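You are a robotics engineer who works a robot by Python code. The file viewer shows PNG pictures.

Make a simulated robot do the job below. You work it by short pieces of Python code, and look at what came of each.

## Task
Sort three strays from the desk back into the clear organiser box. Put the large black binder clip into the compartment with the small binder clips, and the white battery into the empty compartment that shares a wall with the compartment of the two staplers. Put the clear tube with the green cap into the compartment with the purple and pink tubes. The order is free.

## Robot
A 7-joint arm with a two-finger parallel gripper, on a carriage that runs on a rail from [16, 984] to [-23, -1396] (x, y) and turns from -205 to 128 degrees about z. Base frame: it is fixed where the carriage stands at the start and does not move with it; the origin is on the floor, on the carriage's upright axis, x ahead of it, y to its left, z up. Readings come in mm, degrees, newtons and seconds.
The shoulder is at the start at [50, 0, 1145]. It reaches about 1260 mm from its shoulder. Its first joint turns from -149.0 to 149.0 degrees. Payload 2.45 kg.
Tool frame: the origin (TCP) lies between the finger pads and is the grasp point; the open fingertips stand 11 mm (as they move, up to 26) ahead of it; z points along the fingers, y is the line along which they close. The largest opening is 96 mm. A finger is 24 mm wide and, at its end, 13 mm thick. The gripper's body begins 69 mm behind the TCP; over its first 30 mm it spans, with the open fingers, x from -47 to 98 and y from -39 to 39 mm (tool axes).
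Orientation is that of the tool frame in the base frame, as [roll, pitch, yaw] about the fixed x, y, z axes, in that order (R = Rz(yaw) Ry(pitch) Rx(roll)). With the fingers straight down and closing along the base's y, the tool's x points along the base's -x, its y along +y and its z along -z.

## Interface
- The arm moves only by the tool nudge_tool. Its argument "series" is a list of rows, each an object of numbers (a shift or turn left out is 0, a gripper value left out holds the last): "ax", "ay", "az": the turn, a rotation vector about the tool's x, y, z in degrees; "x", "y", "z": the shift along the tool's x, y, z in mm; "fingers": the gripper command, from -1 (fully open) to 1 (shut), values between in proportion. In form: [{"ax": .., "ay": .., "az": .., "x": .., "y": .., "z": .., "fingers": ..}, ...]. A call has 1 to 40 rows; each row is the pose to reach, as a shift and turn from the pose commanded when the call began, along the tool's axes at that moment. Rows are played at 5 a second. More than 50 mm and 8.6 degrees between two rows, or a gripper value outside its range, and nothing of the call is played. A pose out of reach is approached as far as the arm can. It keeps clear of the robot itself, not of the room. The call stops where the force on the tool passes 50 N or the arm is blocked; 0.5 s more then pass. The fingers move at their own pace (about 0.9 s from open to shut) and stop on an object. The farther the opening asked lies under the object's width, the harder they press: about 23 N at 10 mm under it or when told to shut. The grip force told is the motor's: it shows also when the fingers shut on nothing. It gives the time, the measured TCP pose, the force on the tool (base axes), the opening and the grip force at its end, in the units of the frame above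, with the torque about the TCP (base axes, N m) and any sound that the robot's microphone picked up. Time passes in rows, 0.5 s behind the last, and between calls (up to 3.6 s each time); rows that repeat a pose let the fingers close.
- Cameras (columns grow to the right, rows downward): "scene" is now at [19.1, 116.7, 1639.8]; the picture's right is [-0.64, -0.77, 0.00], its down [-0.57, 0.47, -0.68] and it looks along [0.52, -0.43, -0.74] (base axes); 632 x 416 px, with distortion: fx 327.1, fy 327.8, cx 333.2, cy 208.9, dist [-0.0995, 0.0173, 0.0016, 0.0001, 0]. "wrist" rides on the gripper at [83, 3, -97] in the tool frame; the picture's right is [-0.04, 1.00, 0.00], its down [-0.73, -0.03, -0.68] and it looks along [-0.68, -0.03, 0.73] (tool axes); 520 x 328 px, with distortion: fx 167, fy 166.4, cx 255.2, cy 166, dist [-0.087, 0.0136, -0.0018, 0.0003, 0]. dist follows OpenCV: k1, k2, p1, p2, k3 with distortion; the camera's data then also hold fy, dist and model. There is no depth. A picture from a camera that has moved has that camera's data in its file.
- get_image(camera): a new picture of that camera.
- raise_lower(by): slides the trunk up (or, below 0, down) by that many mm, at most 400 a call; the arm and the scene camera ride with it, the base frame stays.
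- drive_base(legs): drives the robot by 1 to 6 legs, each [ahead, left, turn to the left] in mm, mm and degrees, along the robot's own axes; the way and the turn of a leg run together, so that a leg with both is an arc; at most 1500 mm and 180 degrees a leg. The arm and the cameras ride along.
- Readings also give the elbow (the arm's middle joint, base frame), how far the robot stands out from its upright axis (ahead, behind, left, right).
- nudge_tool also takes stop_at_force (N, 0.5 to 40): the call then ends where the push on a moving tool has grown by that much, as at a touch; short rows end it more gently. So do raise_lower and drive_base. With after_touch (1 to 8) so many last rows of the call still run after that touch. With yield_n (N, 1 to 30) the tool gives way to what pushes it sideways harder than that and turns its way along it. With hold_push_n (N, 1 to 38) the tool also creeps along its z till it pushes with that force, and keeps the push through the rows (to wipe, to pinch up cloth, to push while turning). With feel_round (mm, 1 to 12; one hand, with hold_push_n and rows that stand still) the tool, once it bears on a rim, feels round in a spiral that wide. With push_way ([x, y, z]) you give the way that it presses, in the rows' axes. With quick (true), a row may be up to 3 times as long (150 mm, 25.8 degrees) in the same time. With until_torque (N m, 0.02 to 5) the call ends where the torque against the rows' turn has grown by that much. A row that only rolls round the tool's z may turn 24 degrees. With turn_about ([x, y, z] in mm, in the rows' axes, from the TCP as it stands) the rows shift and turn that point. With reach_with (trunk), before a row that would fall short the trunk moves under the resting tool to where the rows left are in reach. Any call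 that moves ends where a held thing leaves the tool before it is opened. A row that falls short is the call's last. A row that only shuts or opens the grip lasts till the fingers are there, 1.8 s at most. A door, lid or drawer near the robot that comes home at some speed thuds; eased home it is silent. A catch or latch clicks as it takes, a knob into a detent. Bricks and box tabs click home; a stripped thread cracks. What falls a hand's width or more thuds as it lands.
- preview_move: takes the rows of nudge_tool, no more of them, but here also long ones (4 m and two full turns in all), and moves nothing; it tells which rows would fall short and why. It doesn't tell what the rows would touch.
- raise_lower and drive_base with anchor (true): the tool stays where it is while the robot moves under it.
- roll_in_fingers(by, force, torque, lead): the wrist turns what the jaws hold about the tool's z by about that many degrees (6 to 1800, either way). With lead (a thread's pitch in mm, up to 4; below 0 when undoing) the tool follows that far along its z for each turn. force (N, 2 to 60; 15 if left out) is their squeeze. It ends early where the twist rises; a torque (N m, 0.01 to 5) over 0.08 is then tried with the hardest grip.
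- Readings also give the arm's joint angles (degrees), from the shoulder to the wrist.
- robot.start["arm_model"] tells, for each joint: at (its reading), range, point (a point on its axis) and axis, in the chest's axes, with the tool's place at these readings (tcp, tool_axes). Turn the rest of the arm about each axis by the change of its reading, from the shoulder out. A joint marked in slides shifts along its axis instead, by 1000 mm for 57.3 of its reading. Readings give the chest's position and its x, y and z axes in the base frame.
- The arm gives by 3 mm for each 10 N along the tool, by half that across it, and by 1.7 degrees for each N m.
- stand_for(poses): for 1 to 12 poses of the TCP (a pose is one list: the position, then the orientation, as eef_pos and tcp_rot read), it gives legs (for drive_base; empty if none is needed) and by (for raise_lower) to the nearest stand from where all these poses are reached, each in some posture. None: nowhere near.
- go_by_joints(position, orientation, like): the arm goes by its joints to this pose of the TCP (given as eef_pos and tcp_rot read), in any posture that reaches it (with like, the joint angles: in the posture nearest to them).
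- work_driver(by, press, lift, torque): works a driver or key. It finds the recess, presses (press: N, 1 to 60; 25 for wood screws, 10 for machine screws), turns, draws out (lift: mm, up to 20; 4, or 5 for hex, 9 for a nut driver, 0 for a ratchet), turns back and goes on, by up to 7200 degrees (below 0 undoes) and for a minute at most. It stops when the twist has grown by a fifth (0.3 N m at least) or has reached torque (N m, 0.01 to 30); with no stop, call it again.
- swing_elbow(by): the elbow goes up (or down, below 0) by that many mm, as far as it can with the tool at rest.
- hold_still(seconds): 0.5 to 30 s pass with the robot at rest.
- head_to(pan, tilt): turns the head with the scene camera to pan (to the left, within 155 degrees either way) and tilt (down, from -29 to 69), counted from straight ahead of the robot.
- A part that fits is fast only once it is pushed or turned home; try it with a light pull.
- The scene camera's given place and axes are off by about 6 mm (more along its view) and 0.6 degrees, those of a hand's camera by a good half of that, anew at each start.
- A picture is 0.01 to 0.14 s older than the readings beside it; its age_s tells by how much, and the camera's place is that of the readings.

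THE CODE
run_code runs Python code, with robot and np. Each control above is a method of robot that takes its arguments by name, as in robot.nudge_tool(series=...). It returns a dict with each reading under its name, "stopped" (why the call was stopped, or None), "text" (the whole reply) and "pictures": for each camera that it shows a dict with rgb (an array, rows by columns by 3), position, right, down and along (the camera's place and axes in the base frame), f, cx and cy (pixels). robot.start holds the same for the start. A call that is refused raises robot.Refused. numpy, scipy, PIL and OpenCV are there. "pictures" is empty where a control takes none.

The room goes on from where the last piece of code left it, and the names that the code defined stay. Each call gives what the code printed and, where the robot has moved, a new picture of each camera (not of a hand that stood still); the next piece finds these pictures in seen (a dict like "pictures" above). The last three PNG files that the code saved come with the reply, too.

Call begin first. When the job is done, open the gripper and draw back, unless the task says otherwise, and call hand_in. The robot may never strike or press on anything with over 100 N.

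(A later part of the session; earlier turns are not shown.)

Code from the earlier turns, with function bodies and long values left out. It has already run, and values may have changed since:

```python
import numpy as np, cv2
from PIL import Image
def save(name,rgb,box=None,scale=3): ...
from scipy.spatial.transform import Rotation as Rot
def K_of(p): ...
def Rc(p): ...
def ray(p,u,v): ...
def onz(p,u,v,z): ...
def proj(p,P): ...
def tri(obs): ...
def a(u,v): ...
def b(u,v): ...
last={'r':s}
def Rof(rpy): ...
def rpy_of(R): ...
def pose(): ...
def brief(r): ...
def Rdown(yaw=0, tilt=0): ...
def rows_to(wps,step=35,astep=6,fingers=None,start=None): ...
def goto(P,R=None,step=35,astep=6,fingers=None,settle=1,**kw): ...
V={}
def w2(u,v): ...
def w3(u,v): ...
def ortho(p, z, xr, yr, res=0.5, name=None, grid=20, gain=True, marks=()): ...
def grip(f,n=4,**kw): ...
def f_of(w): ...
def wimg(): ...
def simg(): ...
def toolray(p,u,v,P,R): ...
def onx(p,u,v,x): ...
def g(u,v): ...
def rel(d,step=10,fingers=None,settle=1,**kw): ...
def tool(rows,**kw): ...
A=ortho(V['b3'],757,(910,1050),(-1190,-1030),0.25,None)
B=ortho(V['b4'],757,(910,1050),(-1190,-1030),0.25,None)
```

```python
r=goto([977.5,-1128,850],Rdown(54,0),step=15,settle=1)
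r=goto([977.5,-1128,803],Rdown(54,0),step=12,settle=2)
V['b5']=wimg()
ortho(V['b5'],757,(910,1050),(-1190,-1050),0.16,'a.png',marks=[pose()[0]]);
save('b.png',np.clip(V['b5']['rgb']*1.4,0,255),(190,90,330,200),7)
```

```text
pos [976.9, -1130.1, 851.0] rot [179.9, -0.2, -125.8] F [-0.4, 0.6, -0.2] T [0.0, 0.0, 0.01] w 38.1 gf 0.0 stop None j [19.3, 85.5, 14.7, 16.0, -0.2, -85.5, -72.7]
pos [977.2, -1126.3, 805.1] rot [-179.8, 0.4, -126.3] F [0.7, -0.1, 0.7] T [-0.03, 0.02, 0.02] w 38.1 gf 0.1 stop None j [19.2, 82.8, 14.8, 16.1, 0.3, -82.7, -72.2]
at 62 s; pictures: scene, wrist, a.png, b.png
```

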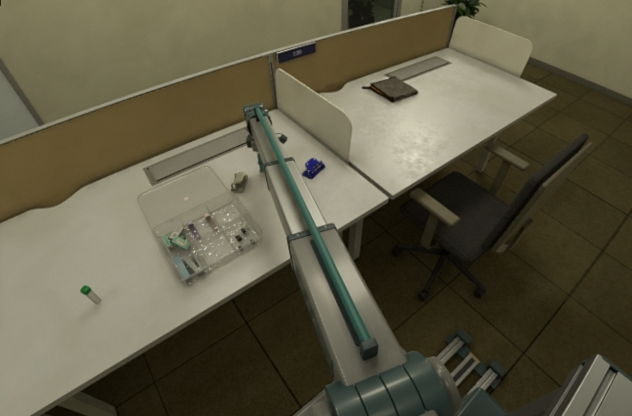

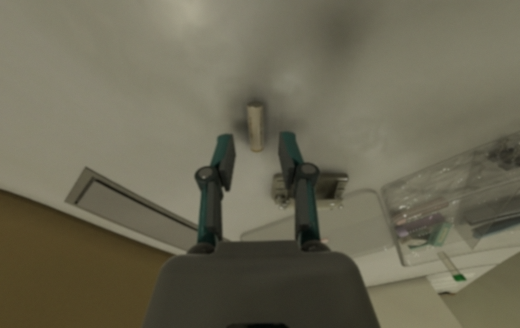

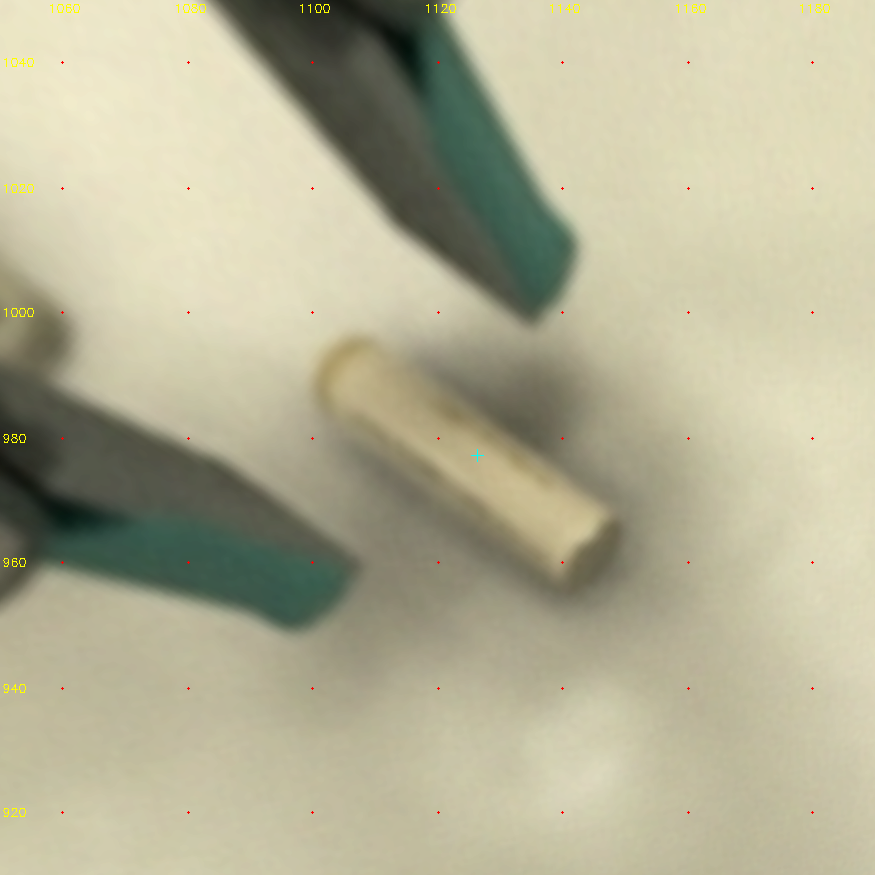

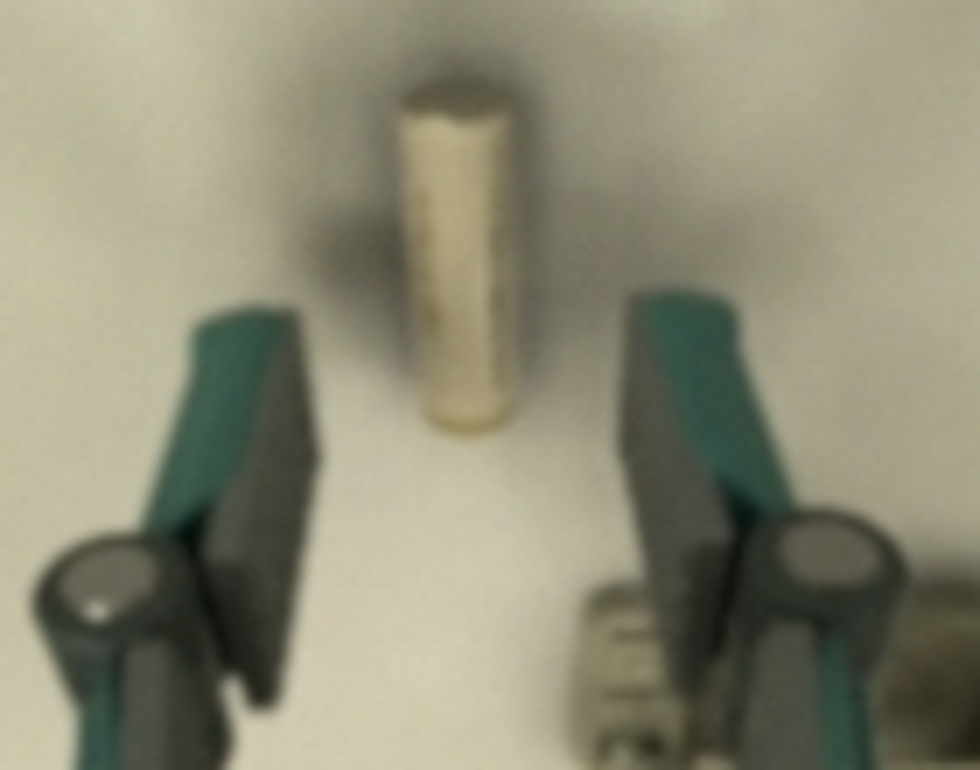

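```python
r=rel([-1,-1.5,-20],step=5,stop_at_force=3)
r=rel([0,0,778-pose()[0][2]],step=1.5,stop_at_force=2.5,settle=2)
save('b.png',np.clip(wimg()['rgb']*1.4,0,255),(190,90,330,200),7)
```

```text
pos [978.2, -1127.7, 783.5] rot [-179.9, 0.4, -126.3] F [0.2, 0.5, 0.2] T [-0.05, -0.02, -0.01] w 38.1 gf 0.0 stop None j [19.3, 81.7, 14.9, 16.2, 0.3, -81.6, -72.3]
pos [976.9, -1127.8, 778.0] rot [-179.8, 0.4, -126.3] F [0.1, 0.0, 1.0] T [-0.01, -0.01, 0.02] w 38.1 gf 0.0 stop None j [19.3, 81.3, 14.9, 16.2, 0.3, -81.2, -72.3]
at 65 s; pictures: scene, wrist, b.png
```

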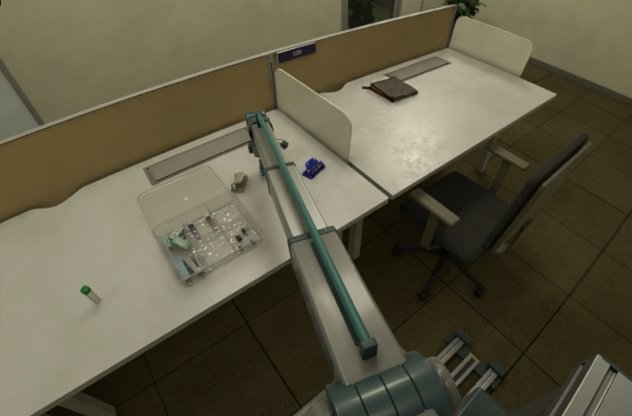

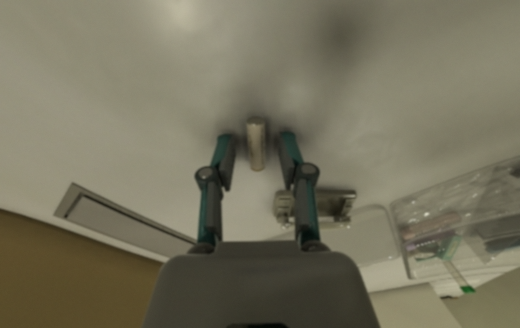

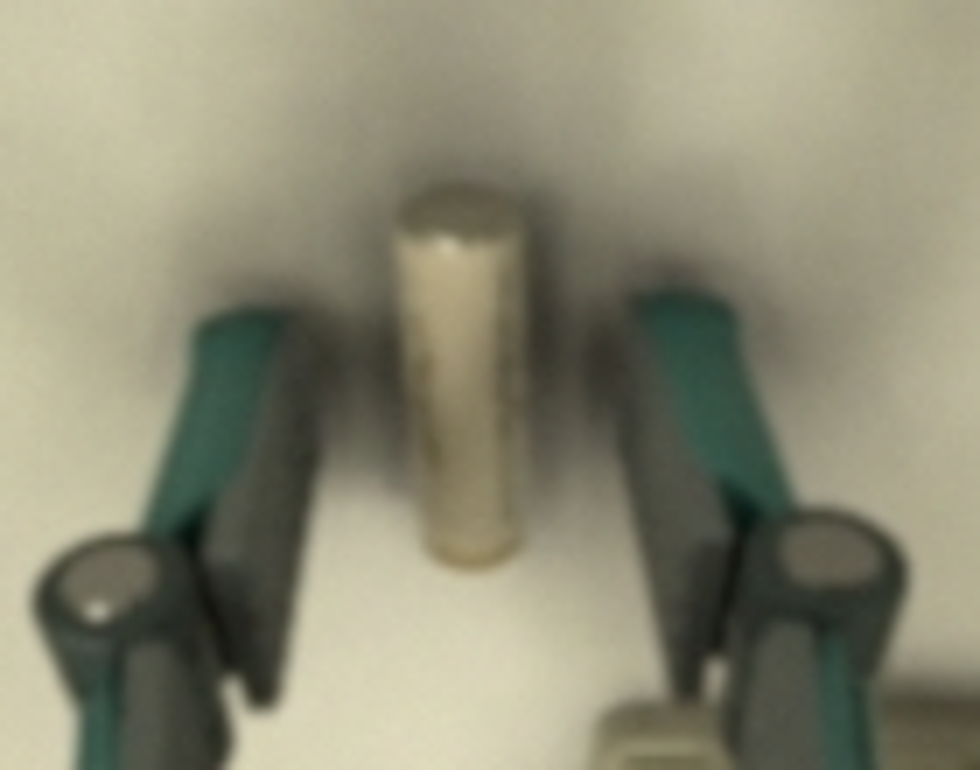

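```python
r=tool([dict(fingers=f_of(w)) for w in (32,26,21,17,14,11,8,5,5,5)])
r=rel([0,0,25],step=6)
save('b.png',np.clip(wimg()['rgb']*1.4,0,255),(190,90,330,200),7)
```

```text
pos [976.9, -1127.7, 777.9] rot [-179.9, 0.4, -126.3] F [0.0, -0.8, -0.5] T [0.01, 0.02, -0.01] w 14.1 gf 22.9 stop None j [19.3, 81.3, 14.9, 16.2, 0.3, -81.2, -72.3]
pos [977.8, -1127.3, 802.5] rot [-179.9, 0.4, -126.3] F [0.4, 0.6, -0.2] T [0.0, -0.01, 0.01] w 14.1 gf 23.0 stop None j [19.3, 82.8, 14.8, 16.1, 0.3, -82.6, -72.3]
at 70 s; pictures: scene, wrist, b.png
```

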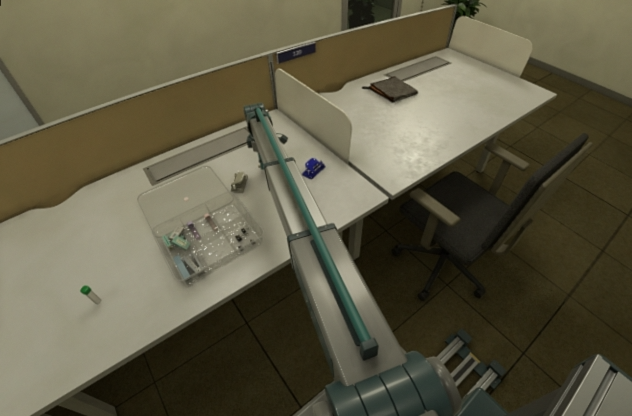

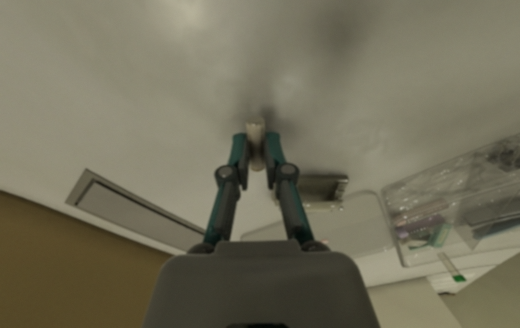

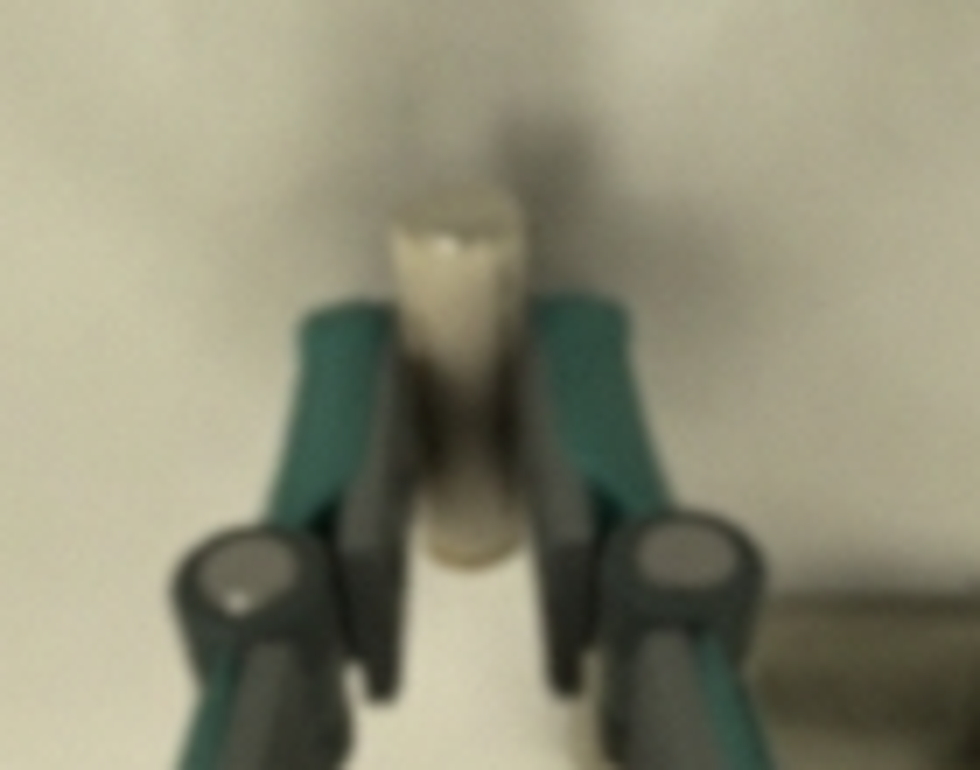

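```python
r=rel([0,0,110],step=20)
r=goto([760,-795,910],Rdown(0,0),step=25,astep=5,settle=2)
r=goto([723,-795,880],Rdown(0,0),step=15,settle=2)
V['b6']=wimg()
ortho(V['b6'],754,(630,930),(-980,-630),0.33,'a.png',marks=[pose()[0]]);
save('b.png',np.clip(V['b6']['rgb']*1.4,0,255),(110,0,410,220),4)
```

```text
pos [975.0, -1127.4, 913.5] rot [-179.9, 0.4, -126.3] F [-0.2, 0.7, -1.1] T [0.01, 0.02, 0.0] w 14.1 gf 22.5 stop None j [19.3, 89.1, 14.5, 15.8, 0.3, -88.9, -72.3]
pos [761.7, -795.7, 907.4] rot [-179.8, -0.1, -179.6] F [-1.2, -0.3, -0.1] T [0.0, 0.01, -0.01] w 14.1 gf 22.9 stop None j [-0.7, 88.4, 7.0, 8.2, -0.1, -88.5, 1.2]
pos [722.0, -795.7, 881.1] rot [180.0, -0.2, 179.8] F [0.1, 0.3, -0.9] T [-0.01, -0.01, 0.03] w 14.1 gf 23.4 stop None j [-0.8, 86.0, 6.0, 7.1, 0.0, -86.1, 1.8]
at 76 s; pictures: scene, wrist, a.png, b.png
```

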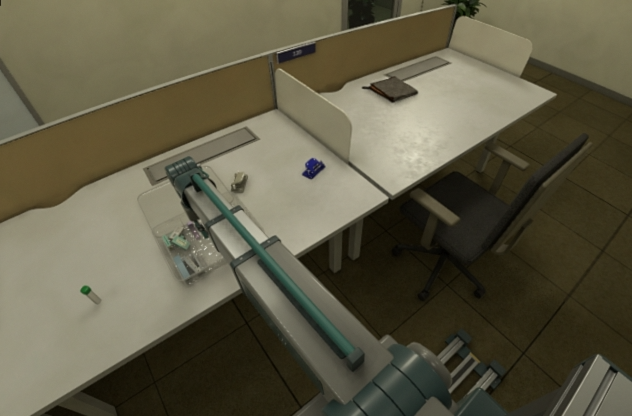

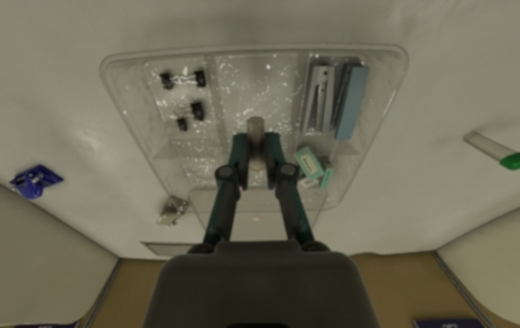

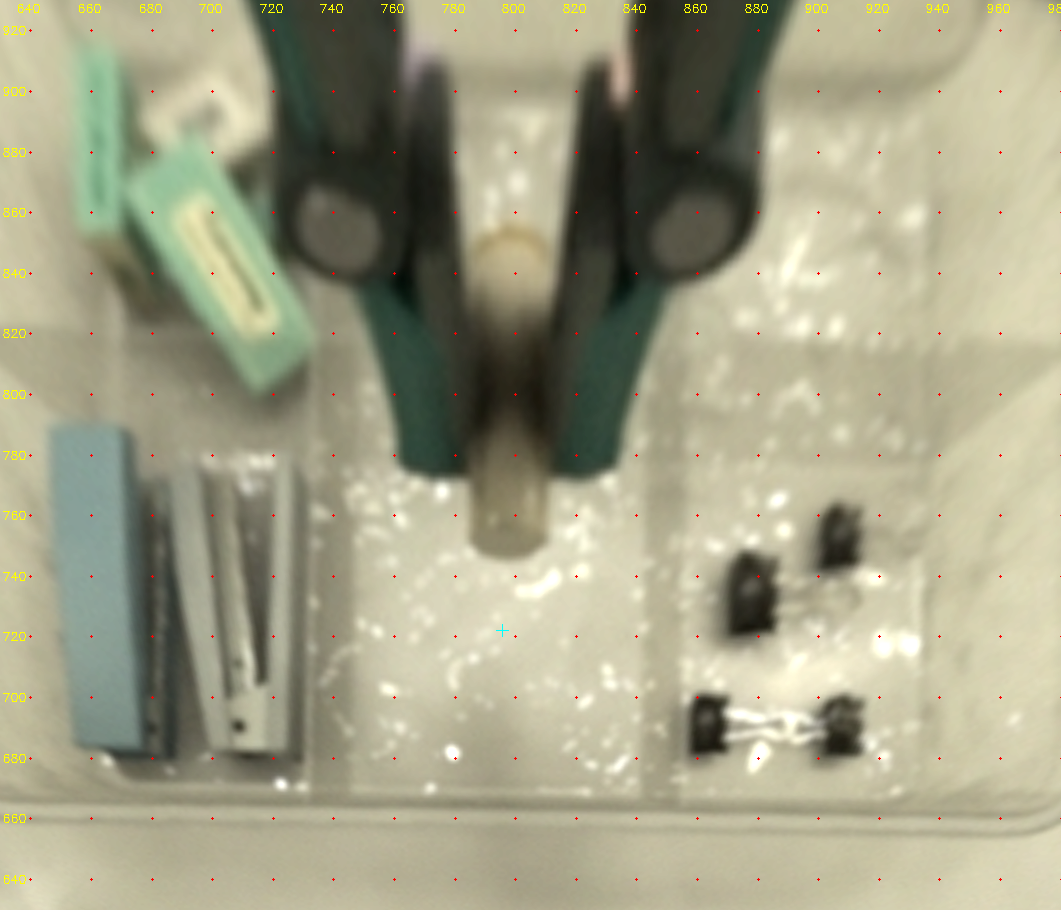

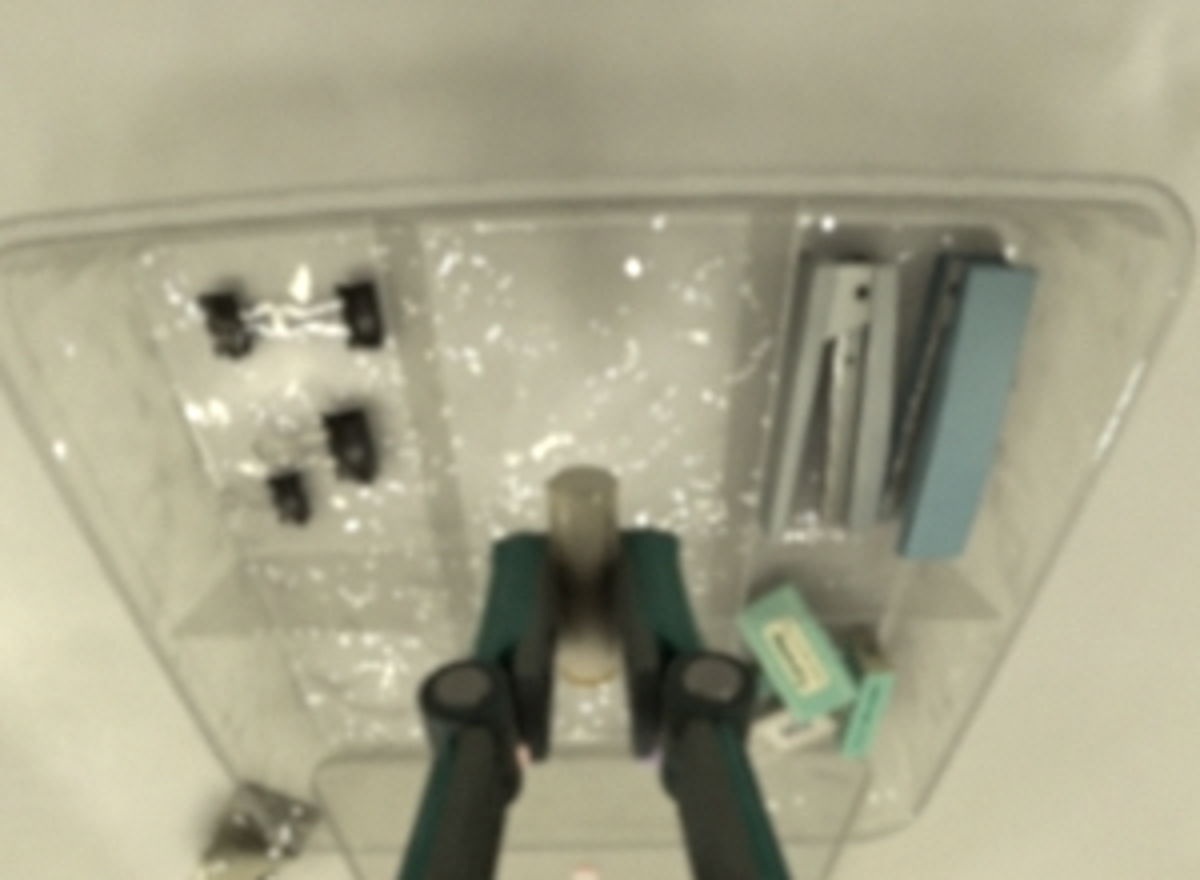

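```python
r=rel([0,0,-40],step=12)
r=rel([0,0,792-pose()[0][2]],step=5,stop_at_force=3)
if r['stopped'] is None:
    r=rel([0,0,-17],step=1.0,stop_at_force=2.5)
save('b.png',np.clip(wimg()['rgb']*1.4,0,255),(160,50,360,220),5)
```

```text
pos [723.5, -794.9, 840.5] rot [180.0, -0.3, 179.8] F [-1.2, -0.7, 0.4] T [0.05, 0.02, -0.02] w 14.1 gf 22.3 stop None j [-0.8, 82.8, 6.1, 7.3, 0.0, -82.9, 1.8]
pos [724.9, -794.0, 791.7] rot [180.0, -0.2, 179.8] F [0.4, 0.4, 0.1] T [0.02, 0.01, -0.01] w 14.1 gf 22.8 stop None j [-0.8, 78.8, 6.4, 7.5, 0.0, -78.9, 1.8]
pos [722.8, -794.2, 779.9] rot [180.0, -0.2, 179.8] F [0.2, -0.3, 1.3] T [0.02, 0.02, -0.04] w 14.1 gf 22.6 stop stopped in row 14: the force on the tool changed by as much as was asked; the commanded pose now lies on the row's line, as far along as the tool got j [-0.9, 77.9, 6.4, 7.5, 0.0, -78.0, 1.9]
at 83 s; pictures: scene, wrist, b.png
```

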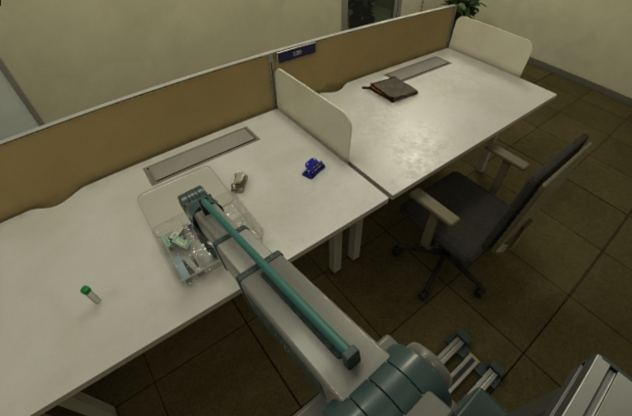

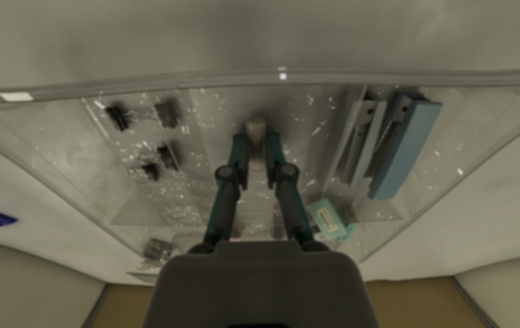

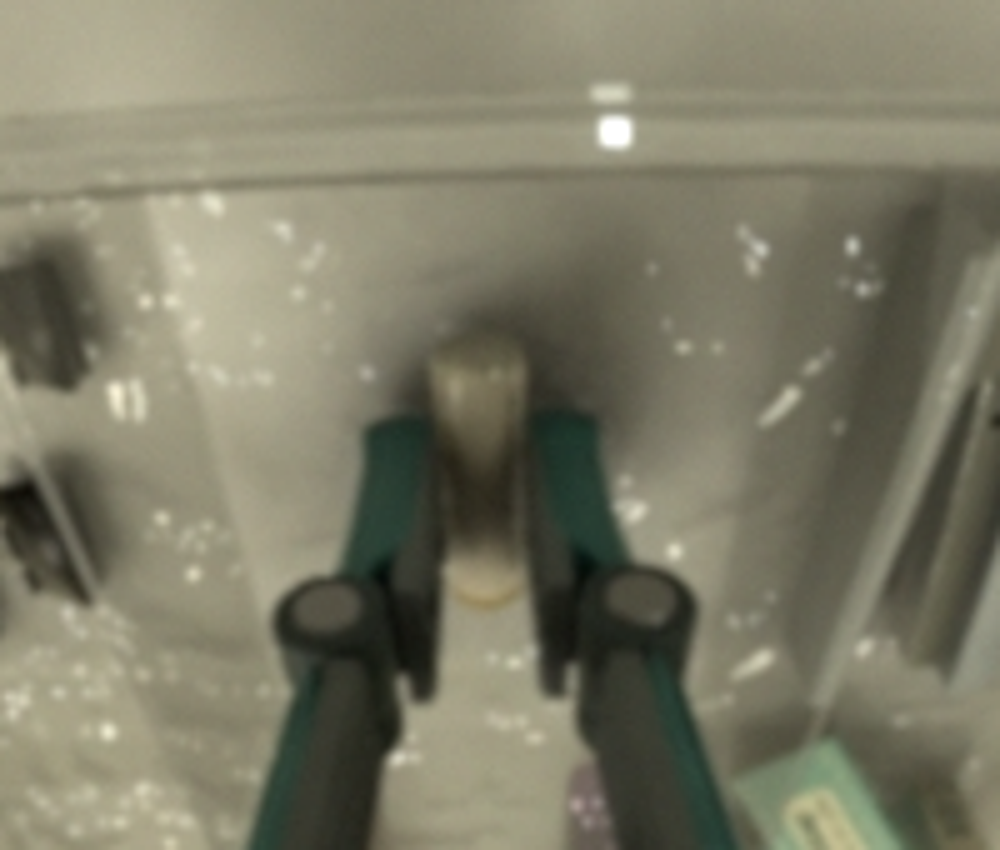

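```python
r=tool([dict(fingers=f_of(w)) for w in (10,14,17,20,23,26,26,26)])
r=rel([0,0,20],step=5)
r=rel([0,0,100],step=20)
V['b7']=wimg()
ortho(V['b7'],757,(630,930),(-980,-630),0.33,'a.png');
```

```text
pos [722.8, -794.2, 779.9] rot [180.0, -0.2, 179.8] F [1.2, 0.1, 0.7] T [-0.01, -0.03, -0.01] w 25.3 gf 0.0 stop None j [-0.9, 77.9, 6.4, 7.5, 0.0, -78.0, 1.9]
pos [722.4, -794.4, 801.0] rot [180.0, -0.2, 179.8] F [0.6, 0.0, 0.0] T [-0.01, 0.0, 0.03] w 25.3 gf 0.1 stop None j [-0.9, 79.5, 6.3, 7.4, 0.0, -79.6, 1.9]
pos [723.8, -794.1, 901.2] rot [180.0, -0.2, 179.8] F [0.2, 0.2, -0.2] T [-0.01, 0.0, 0.0] w 25.3 gf 0.1 stop None j [-0.9, 87.7, 6.0, 7.1, 0.0, -87.8, 1.8]
at 88 s; pictures: scene, wrist, a.png
```

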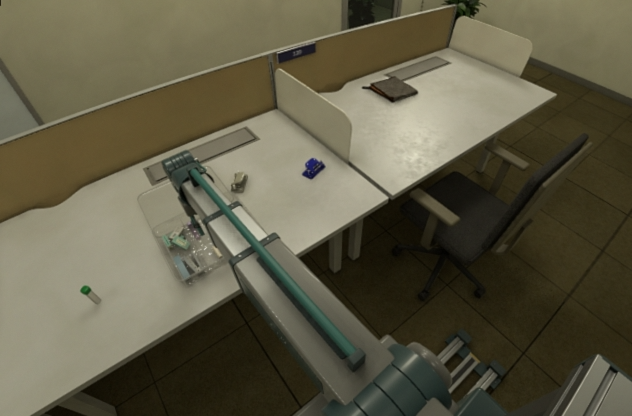

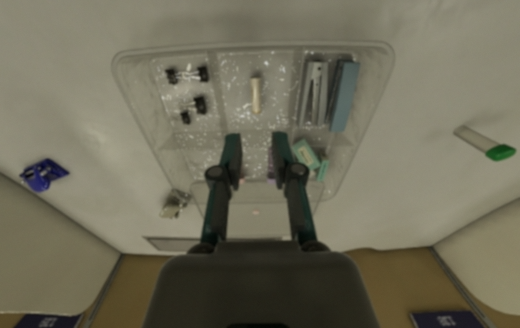

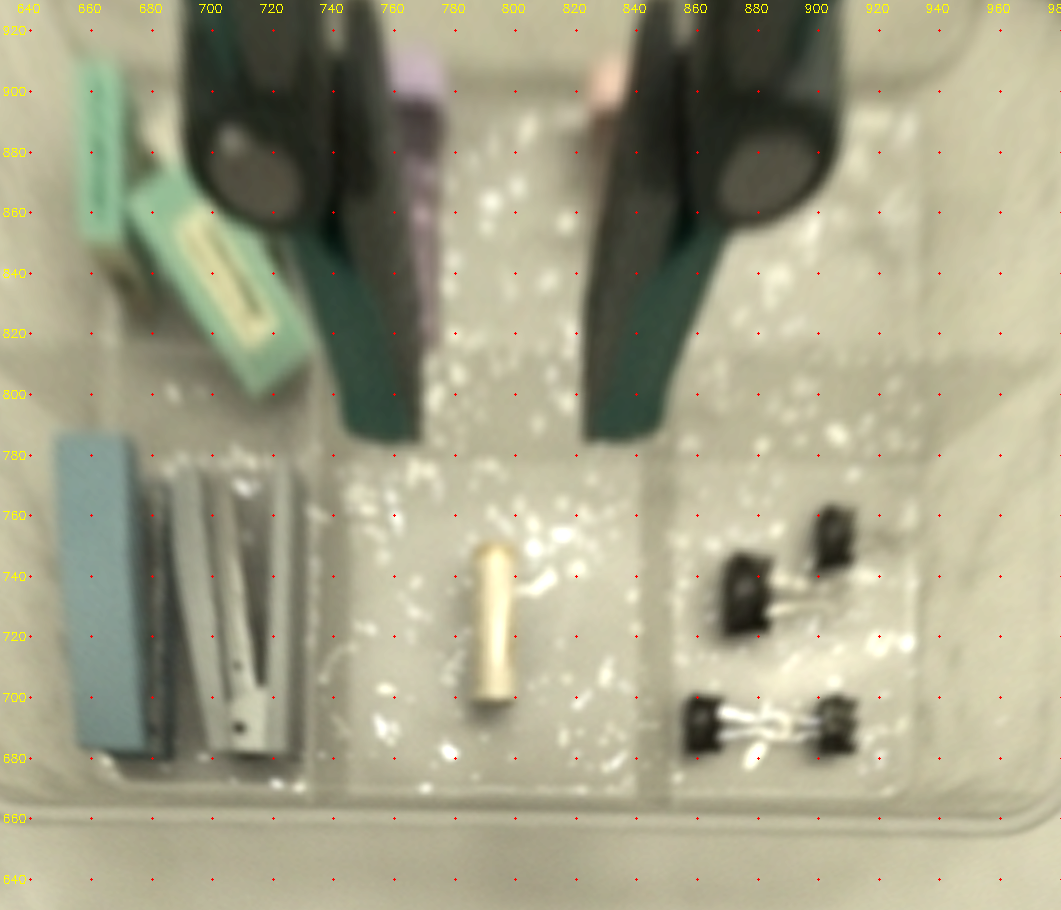

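```python
r=goto([870,-797,875],Rdown(0,-10),step=25,fingers=-1,settle=3)
V['t1']=wimg()
ortho(V['t1'],762,(760,960),(-900,-700),0.22,'a.png');
r=goto([800,-620,930],Rdown(30,0),step=30)
r=goto([790,-500,900],Rdown(75,0),step=30,settle=2)
V['t2']=wimg()
save('b.png',np.clip(V['t2']['rgb']*1.4,0,255),(160,50,360,220),5)
```

```text
pos [870.5, -797.1, 874.7] rot [179.9, -9.8, 179.8] F [0.1, 0.2, 0.0] T [0.01, 0.03, -0.03] w 95.6 gf 0.0 stop None j [-0.3, 86.3, 11.3, 12.3, 0.3, -96.0, 1.2]
pos [798.0, -620.9, 930.7] rot [-179.7, -0.3, -149.9] F [0.6, 0.0, -0.1] T [-0.02, -0.04, 0.04] w 95.6 gf 0.0 stop None j [-13.5, 90.1, 8.9, 9.8, -0.4, -90.2, -15.8]
pos [790.8, -499.1, 900.9] rot [-179.8, 0.3, -105.0] F [-0.1, 1.0, -0.2] T [-0.02, 0.0, 0.01] w 95.6 gf 0.1 stop None j [-21.9, 88.1, 9.7, 10.7, 0.1, -87.8, -52.4]
at 94 s; pictures: scene, wrist, a.png, b.png
```

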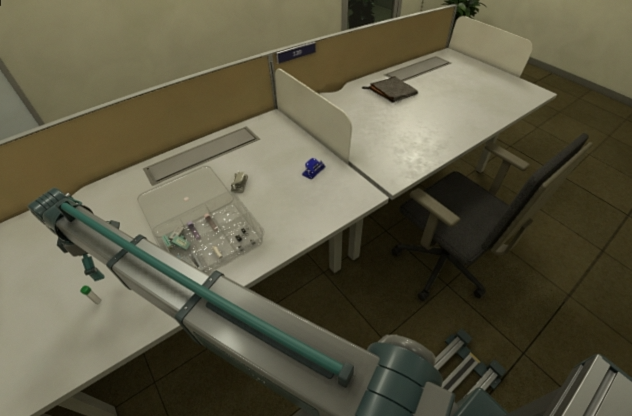

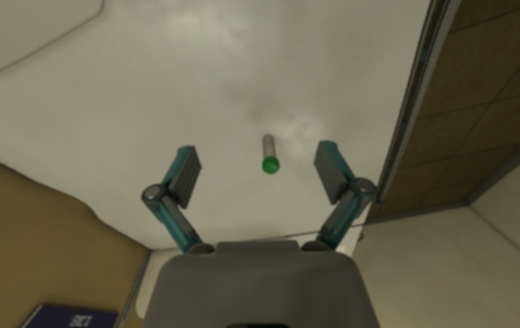

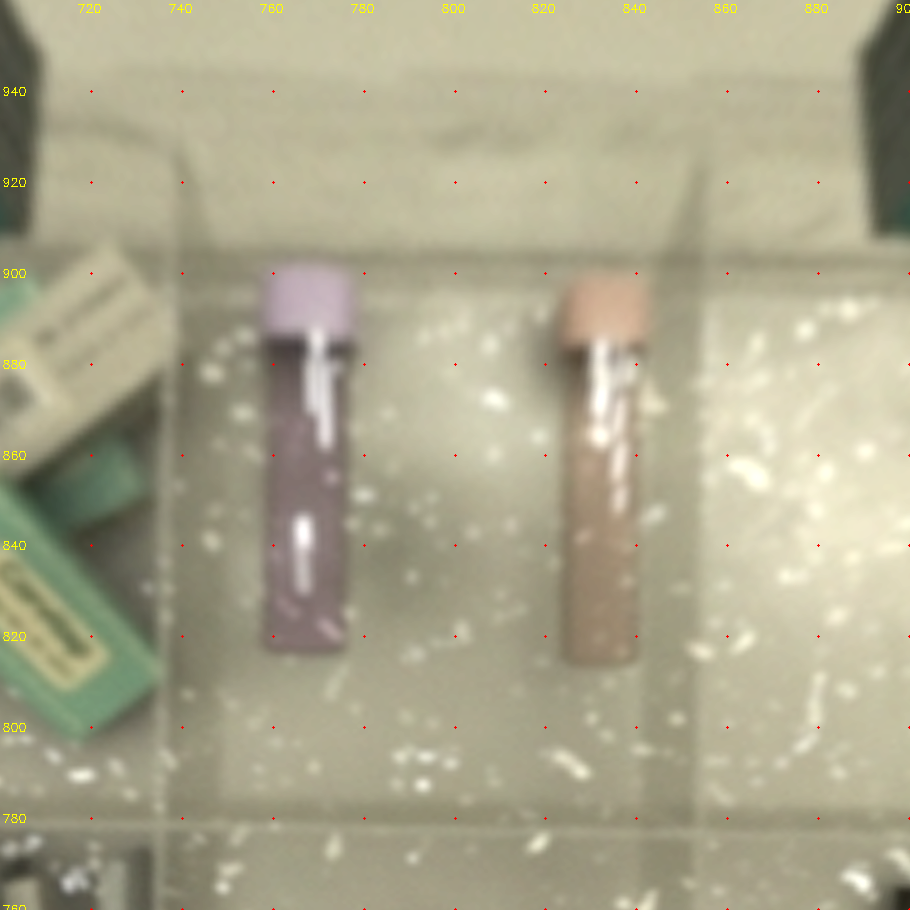

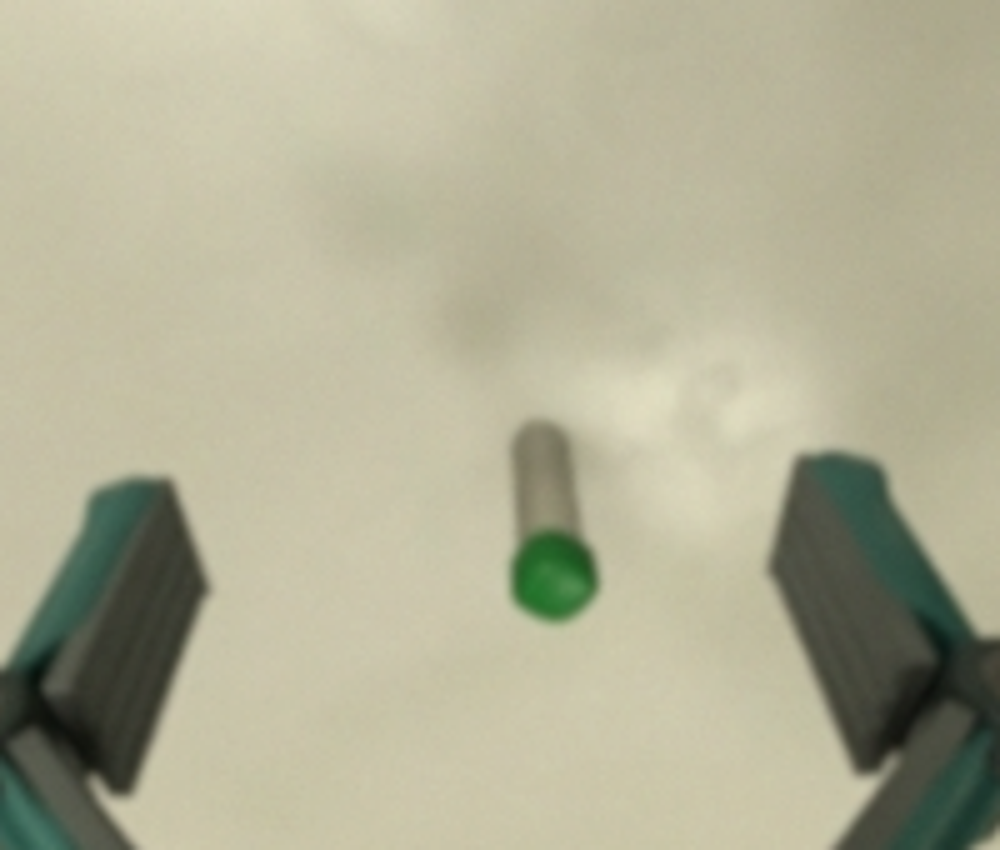

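```python
def t2(u,v): return (V['t2'],160+(u+.5)/5-.5,50+(v+.5)/5-.5)
print('base',onz(*t2(541,446),750))
print('cap',tri([a(187,615),t2(554,577)]),tri([(V['b7'],501,153),t2(554,577)]))
Rz0=np.array([[0,0,1],[0,1,0],[-1,0,0]],float)
def ik(P,R,by=None,cz=1145):
    if by is None: by=last['r']['robot x, y, heading'][1]
    S=np.array([50+by*0.0165,by,cz]); W=np.array(P,float)-216.6*R[:,2]; d=W-S; L=np.linalg.norm(d)
    az=np.degrees(np.arctan2(d[1],d[0])); el=np.degrees(np.arcsin(d[2]/L))
    Ra=Rot.from_euler('ZY',[az,-el],degrees=True).as_matrix()
    e=Rot.from_matrix(Ra.T@R@Rz0.T).as_euler('XYX',degrees=True)
    return np.array([-az+0.9,90+el,L,e[0],-e[1],e[2]]),W
print(ik(*pose()),last['r']['joint angles'])
for by in (-1100,-1000,-813,-500,-400):
    print('base',by,'place',ik([840,-799,782],Rdown(180,15),by)[0], 'hover',ik([840,-799,900],Rdown(180,15),by)[0])
    for az in (-60,-30,0,30,60):
        print('    d',az,ik([798-20*np.cos(np.radians(az)),-420-20*np.sin(np.radians(az)),803],Rdown(180+az,-70),by))
```

```text
base [ 791.6 -414.4  750. ]
cap (array([ 792.8, -419.2,  826.1]), [2.9, 2.9]) (array([ 791.1, -417.7,  821.7]), [0.2, 0.2])
(array([-21.7,  88.1, 816.2,   0.1, -87.7, -52.4]), array([ 789.8, -500. , 1117.5])) [-21.9, 88.1, 9.7, 10.7, 0.1, -87.8, -52.4]
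base -1100 place [ -18.3   80.5  928.     4.9  -94.6 -161. ] hover [ -18.3   87.8  915.8    5.  -101.9 -160.4]
    d -60 (array([ -52.3,   76.2, 1123.9,  -64.1, -106.1,  -68.3]), array([ 686.2, -226.4,  877.1]))
    d -30 (array([ -53.2,   74.7, 1013.2,  -72. ,  -79.4,  -77.4]), array([ 604.4, -308.2,  877.1]))
    d 0 (array([-50.5,  72.9, 910.3, -78.1, -48.6, -84.4]), array([ 574.5, -420. ,  877.1]))
    d 30 (array([-43.9,  71.6, 850. , -80.9, -14.1, -94.2]), array([ 604.4, -531.8,  877.1]))
    d 60 (array([-35.7,  71.8, 858.2,  81.5, -22.1,  90.7]), array([ 686.2, -613.6,  877.1]))
base -1000 place [ -12.2   80.1  898.9    3.4  -94.8 -167. ] hover [ -12.2   87.7  886.4    3.4 -102.3 -166.6]
    d -60 (array([ -48.9,   75.2, 1047. ,  -65. , -102.8,  -68.8]), array([ 686.2, -226.4,  877.1]))
    d -30 (array([-49.6,  73.4, 936.1, -73. , -75.7, -77.2]), array([ 604.4, -308.2,  877.1]))
    d 0 (array([-46.1,  71.3, 837.2, -80.2, -44.2, -83.4]), array([ 574.5, -420. ,  877.1]))
    d 30 (array([-38.5,  70.1, 785.5, -88. ,  -8.8, -88.8]), array([ 604.4, -531.8,  877.1]))
    d 60 (array([-29.7,  70.5, 804.5,  83.8, -27.6,  86.1]), array([ 686.2, -613.6,  877.1]))
base -813 place [  -0.    79.9  873.2    0.2  -94.9 -179.1] hover [  -0.    87.6  860.3    0.2 -102.6 -179. ]
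    d -60 (array([-41.2,  73. , 915.4, -67.3, -95. , -69.8]), array([ 686.2, -226.4,  877.1]))
    d -30 (array([-40.7,  70.6, 805.6, -75.9, -66.9, -76.7]), array([ 604.4, -308.2,  877.1]))
    d 0 (array([-35.3,  68.1, 718. , -86.5, -33.7, -80.2]), array([ 574.5, -420. ,  877.1]))
    d 30 (array([-25.4,  67.1, 688. , 130. ,  -4.5,  48.7]), array([ 604.4, -531.8,  877.1]))
    d 60 (array([-16.2,  68.5, 730.5,  84.1, -40.1,  80. ]), array([ 686.2, -613.6,  877.1]))
base -500 place [ 20.2  80.4 918.1  -4.9 -94.5 160.9] hover [  20.2   87.7  905.8   -5.  -101.9  160.3]
    d -60 (array([-22.1,  69.1, 749.7, -73.4, -76.8, -72.2]), array([ 686.2, -226.4,  877.1]))
    d -30 (array([-17.9,  65.7, 652. , -85.3, -45.2, -75.2]), array([ 604.4, -308.2,  877.1]))
    d 0 (array([  -7.6,   63.6,  601.6, -127.6,  -10.1,  -49. ]), array([ 574.5, -420. ,  877.1]))
    d 30 (array([  4.1,  64.6, 624. ,  93.2, -31. ,  73.7]), array([ 604.4, -531.8,  877.1]))
    d 60 (array([ 10.9,  67.7, 707.1,  77.6, -64.7,  74.1]), array([ 686.2, -613.6,  877.1]))
base -400 place [ 26.   80.7 953.9  -6.3 -94.3 155.2] hover [  26.    87.8  942.1   -6.4 -101.4  154.4]
    d -60 (array([-14.2,  68.1, 717.7, -76. , -69.4, -73.3]), array([ 686.2, -226.4,  877.1]))
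    d -30 (array([ -8.4,  64.8, 628.4, -90.1, -36.5, -74.3]), array([ 604.4, -308.2,  877.1]))
    d 0 (array([  3.1,  63.2, 595.2, 163.2,  -7. ,  15.9]), array([ 574.5, -420. ,  877.1]))
    d 30 (array([ 14.1,  65.1, 635.5,  88.1, -40.1,  74.7]), array([ 604.4, -531.8,  877.1]))
    d 60 (array([ 19.3,  68.4, 728.4,  74.9, -72.4,  72.8]), array([ 686.2, -613.6,  877.1]))
at 94 s; pictures: none, as the robot has not moved
```

```python
def onzt(p,u,v,z):
    o,d=toolray(p,u,v,*pose()); return o+d*(z-o[2])/d[2]
p=wimg()
for uv in [(298,310),(320,460),(630,296),(620,450)]:
    print(onzt(p,190+(uv[0]+.5)/7-.5,90+(uv[1]+.5)/7-.5,24.8))
r=rel([0,0,60],step=20)
r=brief(robot.drive_base(legs=[[0,-210,0]])); print(r['robot x, y, heading'])
r=goto([740,-480,960],Rdown(160,0),step=30,astep=6,fingers=f_of(50))
Rg=Rdown(160,-70)
print(ik([720,-390,920],Rg))
pv=robot.preview_move(series=rows_to([([720,-390,920],Rg)])); print(pv['text'])
```

```text
[  9.3 -16.7  24.8]
[-14.2 -16.8  24.8]
[ 9.6 23.3 24.8]
[-14.1  23.3  24.8]
pos [790.3, -500.2, 959.6] rot [-179.9, 0.3, -105.0] F [-1.7, 0.2, 0.6] T [0.01, 0.03, 0.01] w 95.9 gf 0.2 stop None j [-21.8, 92.2, 9.7, 10.6, 0.2, -91.9, -52.4]
pos [786.3, -711.2, 961.4] rot [-179.9, 0.3, -105.2] F [0.5, -0.5, 1.1] T [-0.02, 0.02, 0.0] w 95.8 gf 0.0 stop None j [-21.8, 92.2, 9.7, 10.6, 0.2, -91.9, -52.4]
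[-17.7, -1019.3, 0.8]
pos [740.3, -480.0, 959.5] rot [179.9, 0.3, -19.8] F [-0.2, -0.7, 0.1] T [-0.01, 0.0, 0.0] w 50.2 gf 0.1 stop None j [-36.9, 92.0, 12.0, 12.9, 0.2, -92.2, -122.6]
(array([-53.8,  80. , 870.3, -72. , -72.3, -85.5]), array([ 528.7, -320.4,  994.1]))
every row is in reach
at 101 s; pictures: scene, wrist
```

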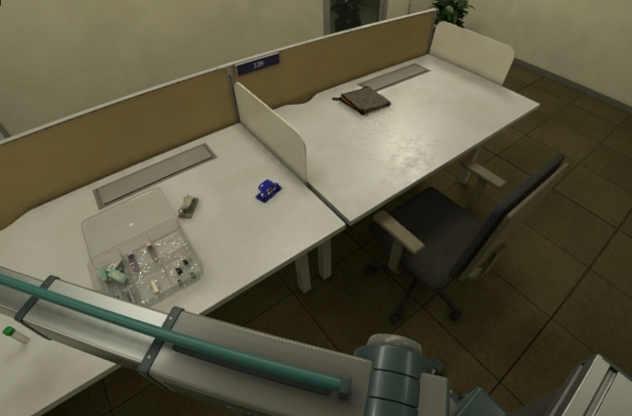

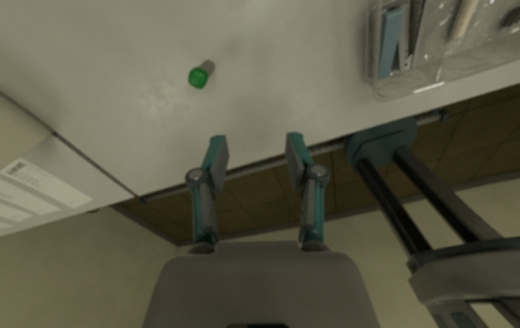

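```python
r=brief(robot.head_to(pan=22,tilt=45))
r=goto([720,-390,920],Rg,step=25,astep=5,settle=2)
CT=dict(p); CT.pop('rgb')
CT['position']=np.array([84.7,3.8,-97.]); 
M=np.array([[-0.04,0.999,0.0],[-0.733,-0.029,-0.68],[-0.679,-0.027,0.734]]); U,_,Vt=np.linalg.svd(M); M=U@Vt
CT['right'],CT['down'],CT['along']=M
cs=np.array([onz(CT,190+(uv[0]+.5)/7-.5,90+(uv[1]+.5)/7-.5,24.8) for uv in [(298,310),(320,460),(630,296),(620,450)]])
print(cs,cs.mean(0))
bias=cs.mean(0)*[1,1,0]
CT['position']=CT['position']-bias
def wcal():
    p=wimg(); P,R=pose(); q=dict(p)
    q['position']=P+R@CT['position']
    for k in('right','down','along'): q[k]=R@CT[k]
    return q
V['t3']=wcal()
save('a.png',np.clip(simg()['rgb']*1.3,0,255),(150,100,450,300),4)
```

```text
pos [740.4, -480.1, 959.7] rot [180.0, 0.3, -19.9] F [0.0, 1.1, -0.1] T [0.01, 0.02, 0.0] w 50.2 gf 0.0 stop None j [-36.9, 92.0, 12.0, 12.9, 0.2, -92.1, -122.5]
pos [721.9, -390.4, 920.1] rot [180.0, -70.5, -20.2] F [0.7, -0.2, -0.3] T [0.03, -0.01, 0.02] w 50.2 gf 0.1 stop None j [-54.2, 79.9, 11.5, 12.3, -72.6, -72.6, -85.1]
[[  9.9 -18.7  24.8]
 [-13.5 -18.8  24.8]
 [ 10.3  21.3  24.8]
 [-13.4  21.3  24.8]] [-1.7  1.3 24.8]
at 106 s; pictures: scene, wrist, a.png
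```

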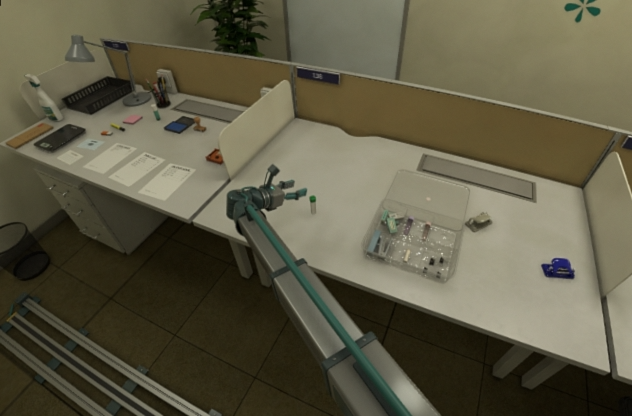

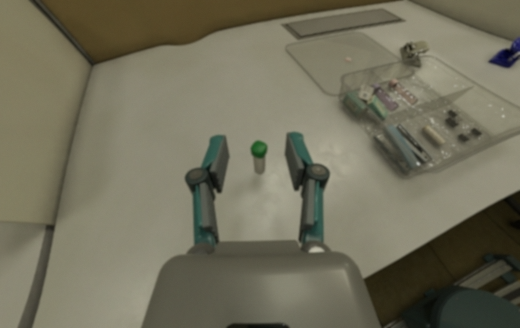

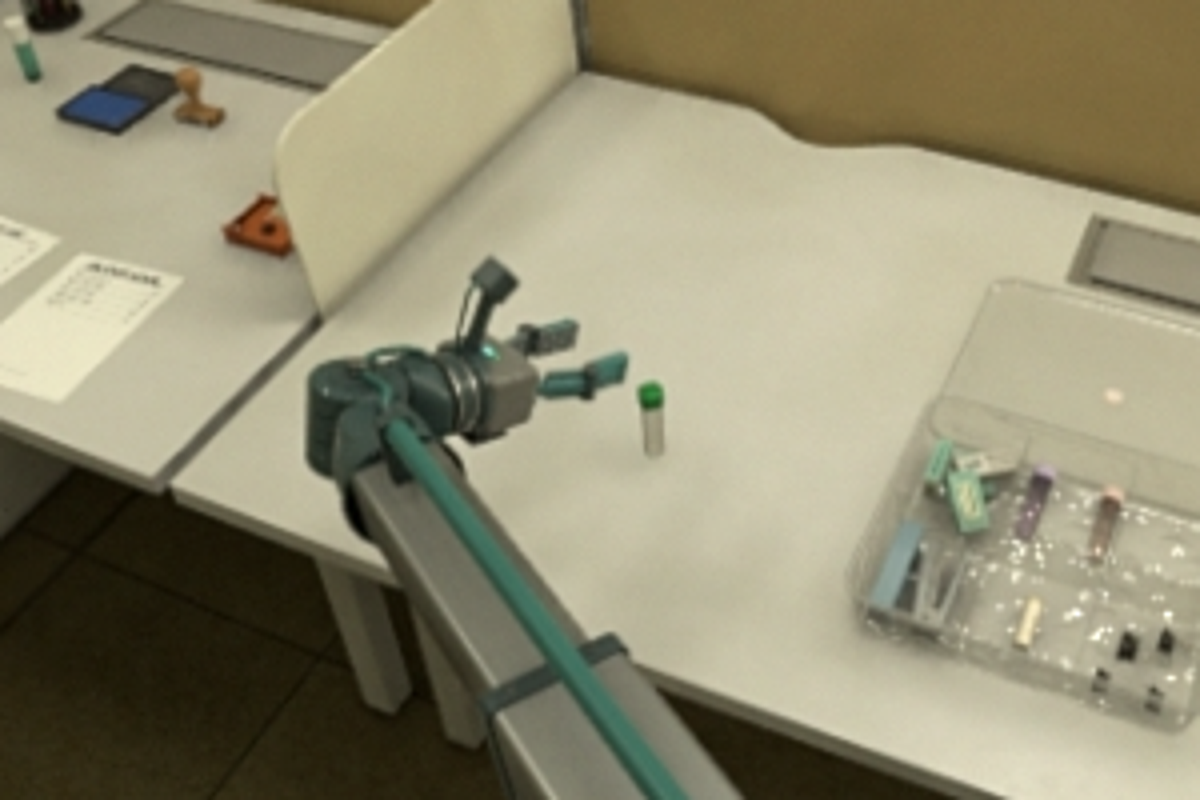

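```python
C=np.array([791.5,-416.5,792]); zt=Rg[:,2]; dh=np.array([zt[0],zt[1],0]); dh/=np.linalg.norm(dh)
Pg=C-19.5*zt; print(Pg)
r=goto(Pg-45*dh+[0,0,45],Rg,step=15,settle=1)
V['t4']=wcal()
r=goto(Pg-45*dh,Rg,step=5,settle=2,stop_at_force=4)
V['t5']=wcal()
A=np.clip(V['t4']['rgb']*1.3,0,255)[60:220,200:320];B=np.clip(V['t5']['rgb']*1.3,0,255)[60:220,200:320]
save('a.png',np.hstack([A,B]),None,6)
save('b.png',np.clip(simg()['rgb']*1.3,0,255),(200,150,400,290),5)
```

```text
[ 774.3 -410.2  798.7]
pos [730.1, -393.9, 844.1] rot [-179.8, -69.8, -20.0] F [0.3, 0.1, -0.4] T [0.0, -0.01, -0.01] w 50.2 gf 0.0 stop None j [-53.4, 75.3, 12.0, 12.8, -73.6, -70.1, -81.0]
pos [732.6, -395.3, 797.9] rot [-179.8, -69.8, -19.9] F [0.4, -0.3, 0.0] T [-0.01, -0.01, 0.0] w 50.2 gf 0.1 stop None j [-53.2, 72.4, 12.4, 13.1, -74.6, -69.1, -78.1]
at 110 s; pictures: scene, wrist, a.png, b.png
```

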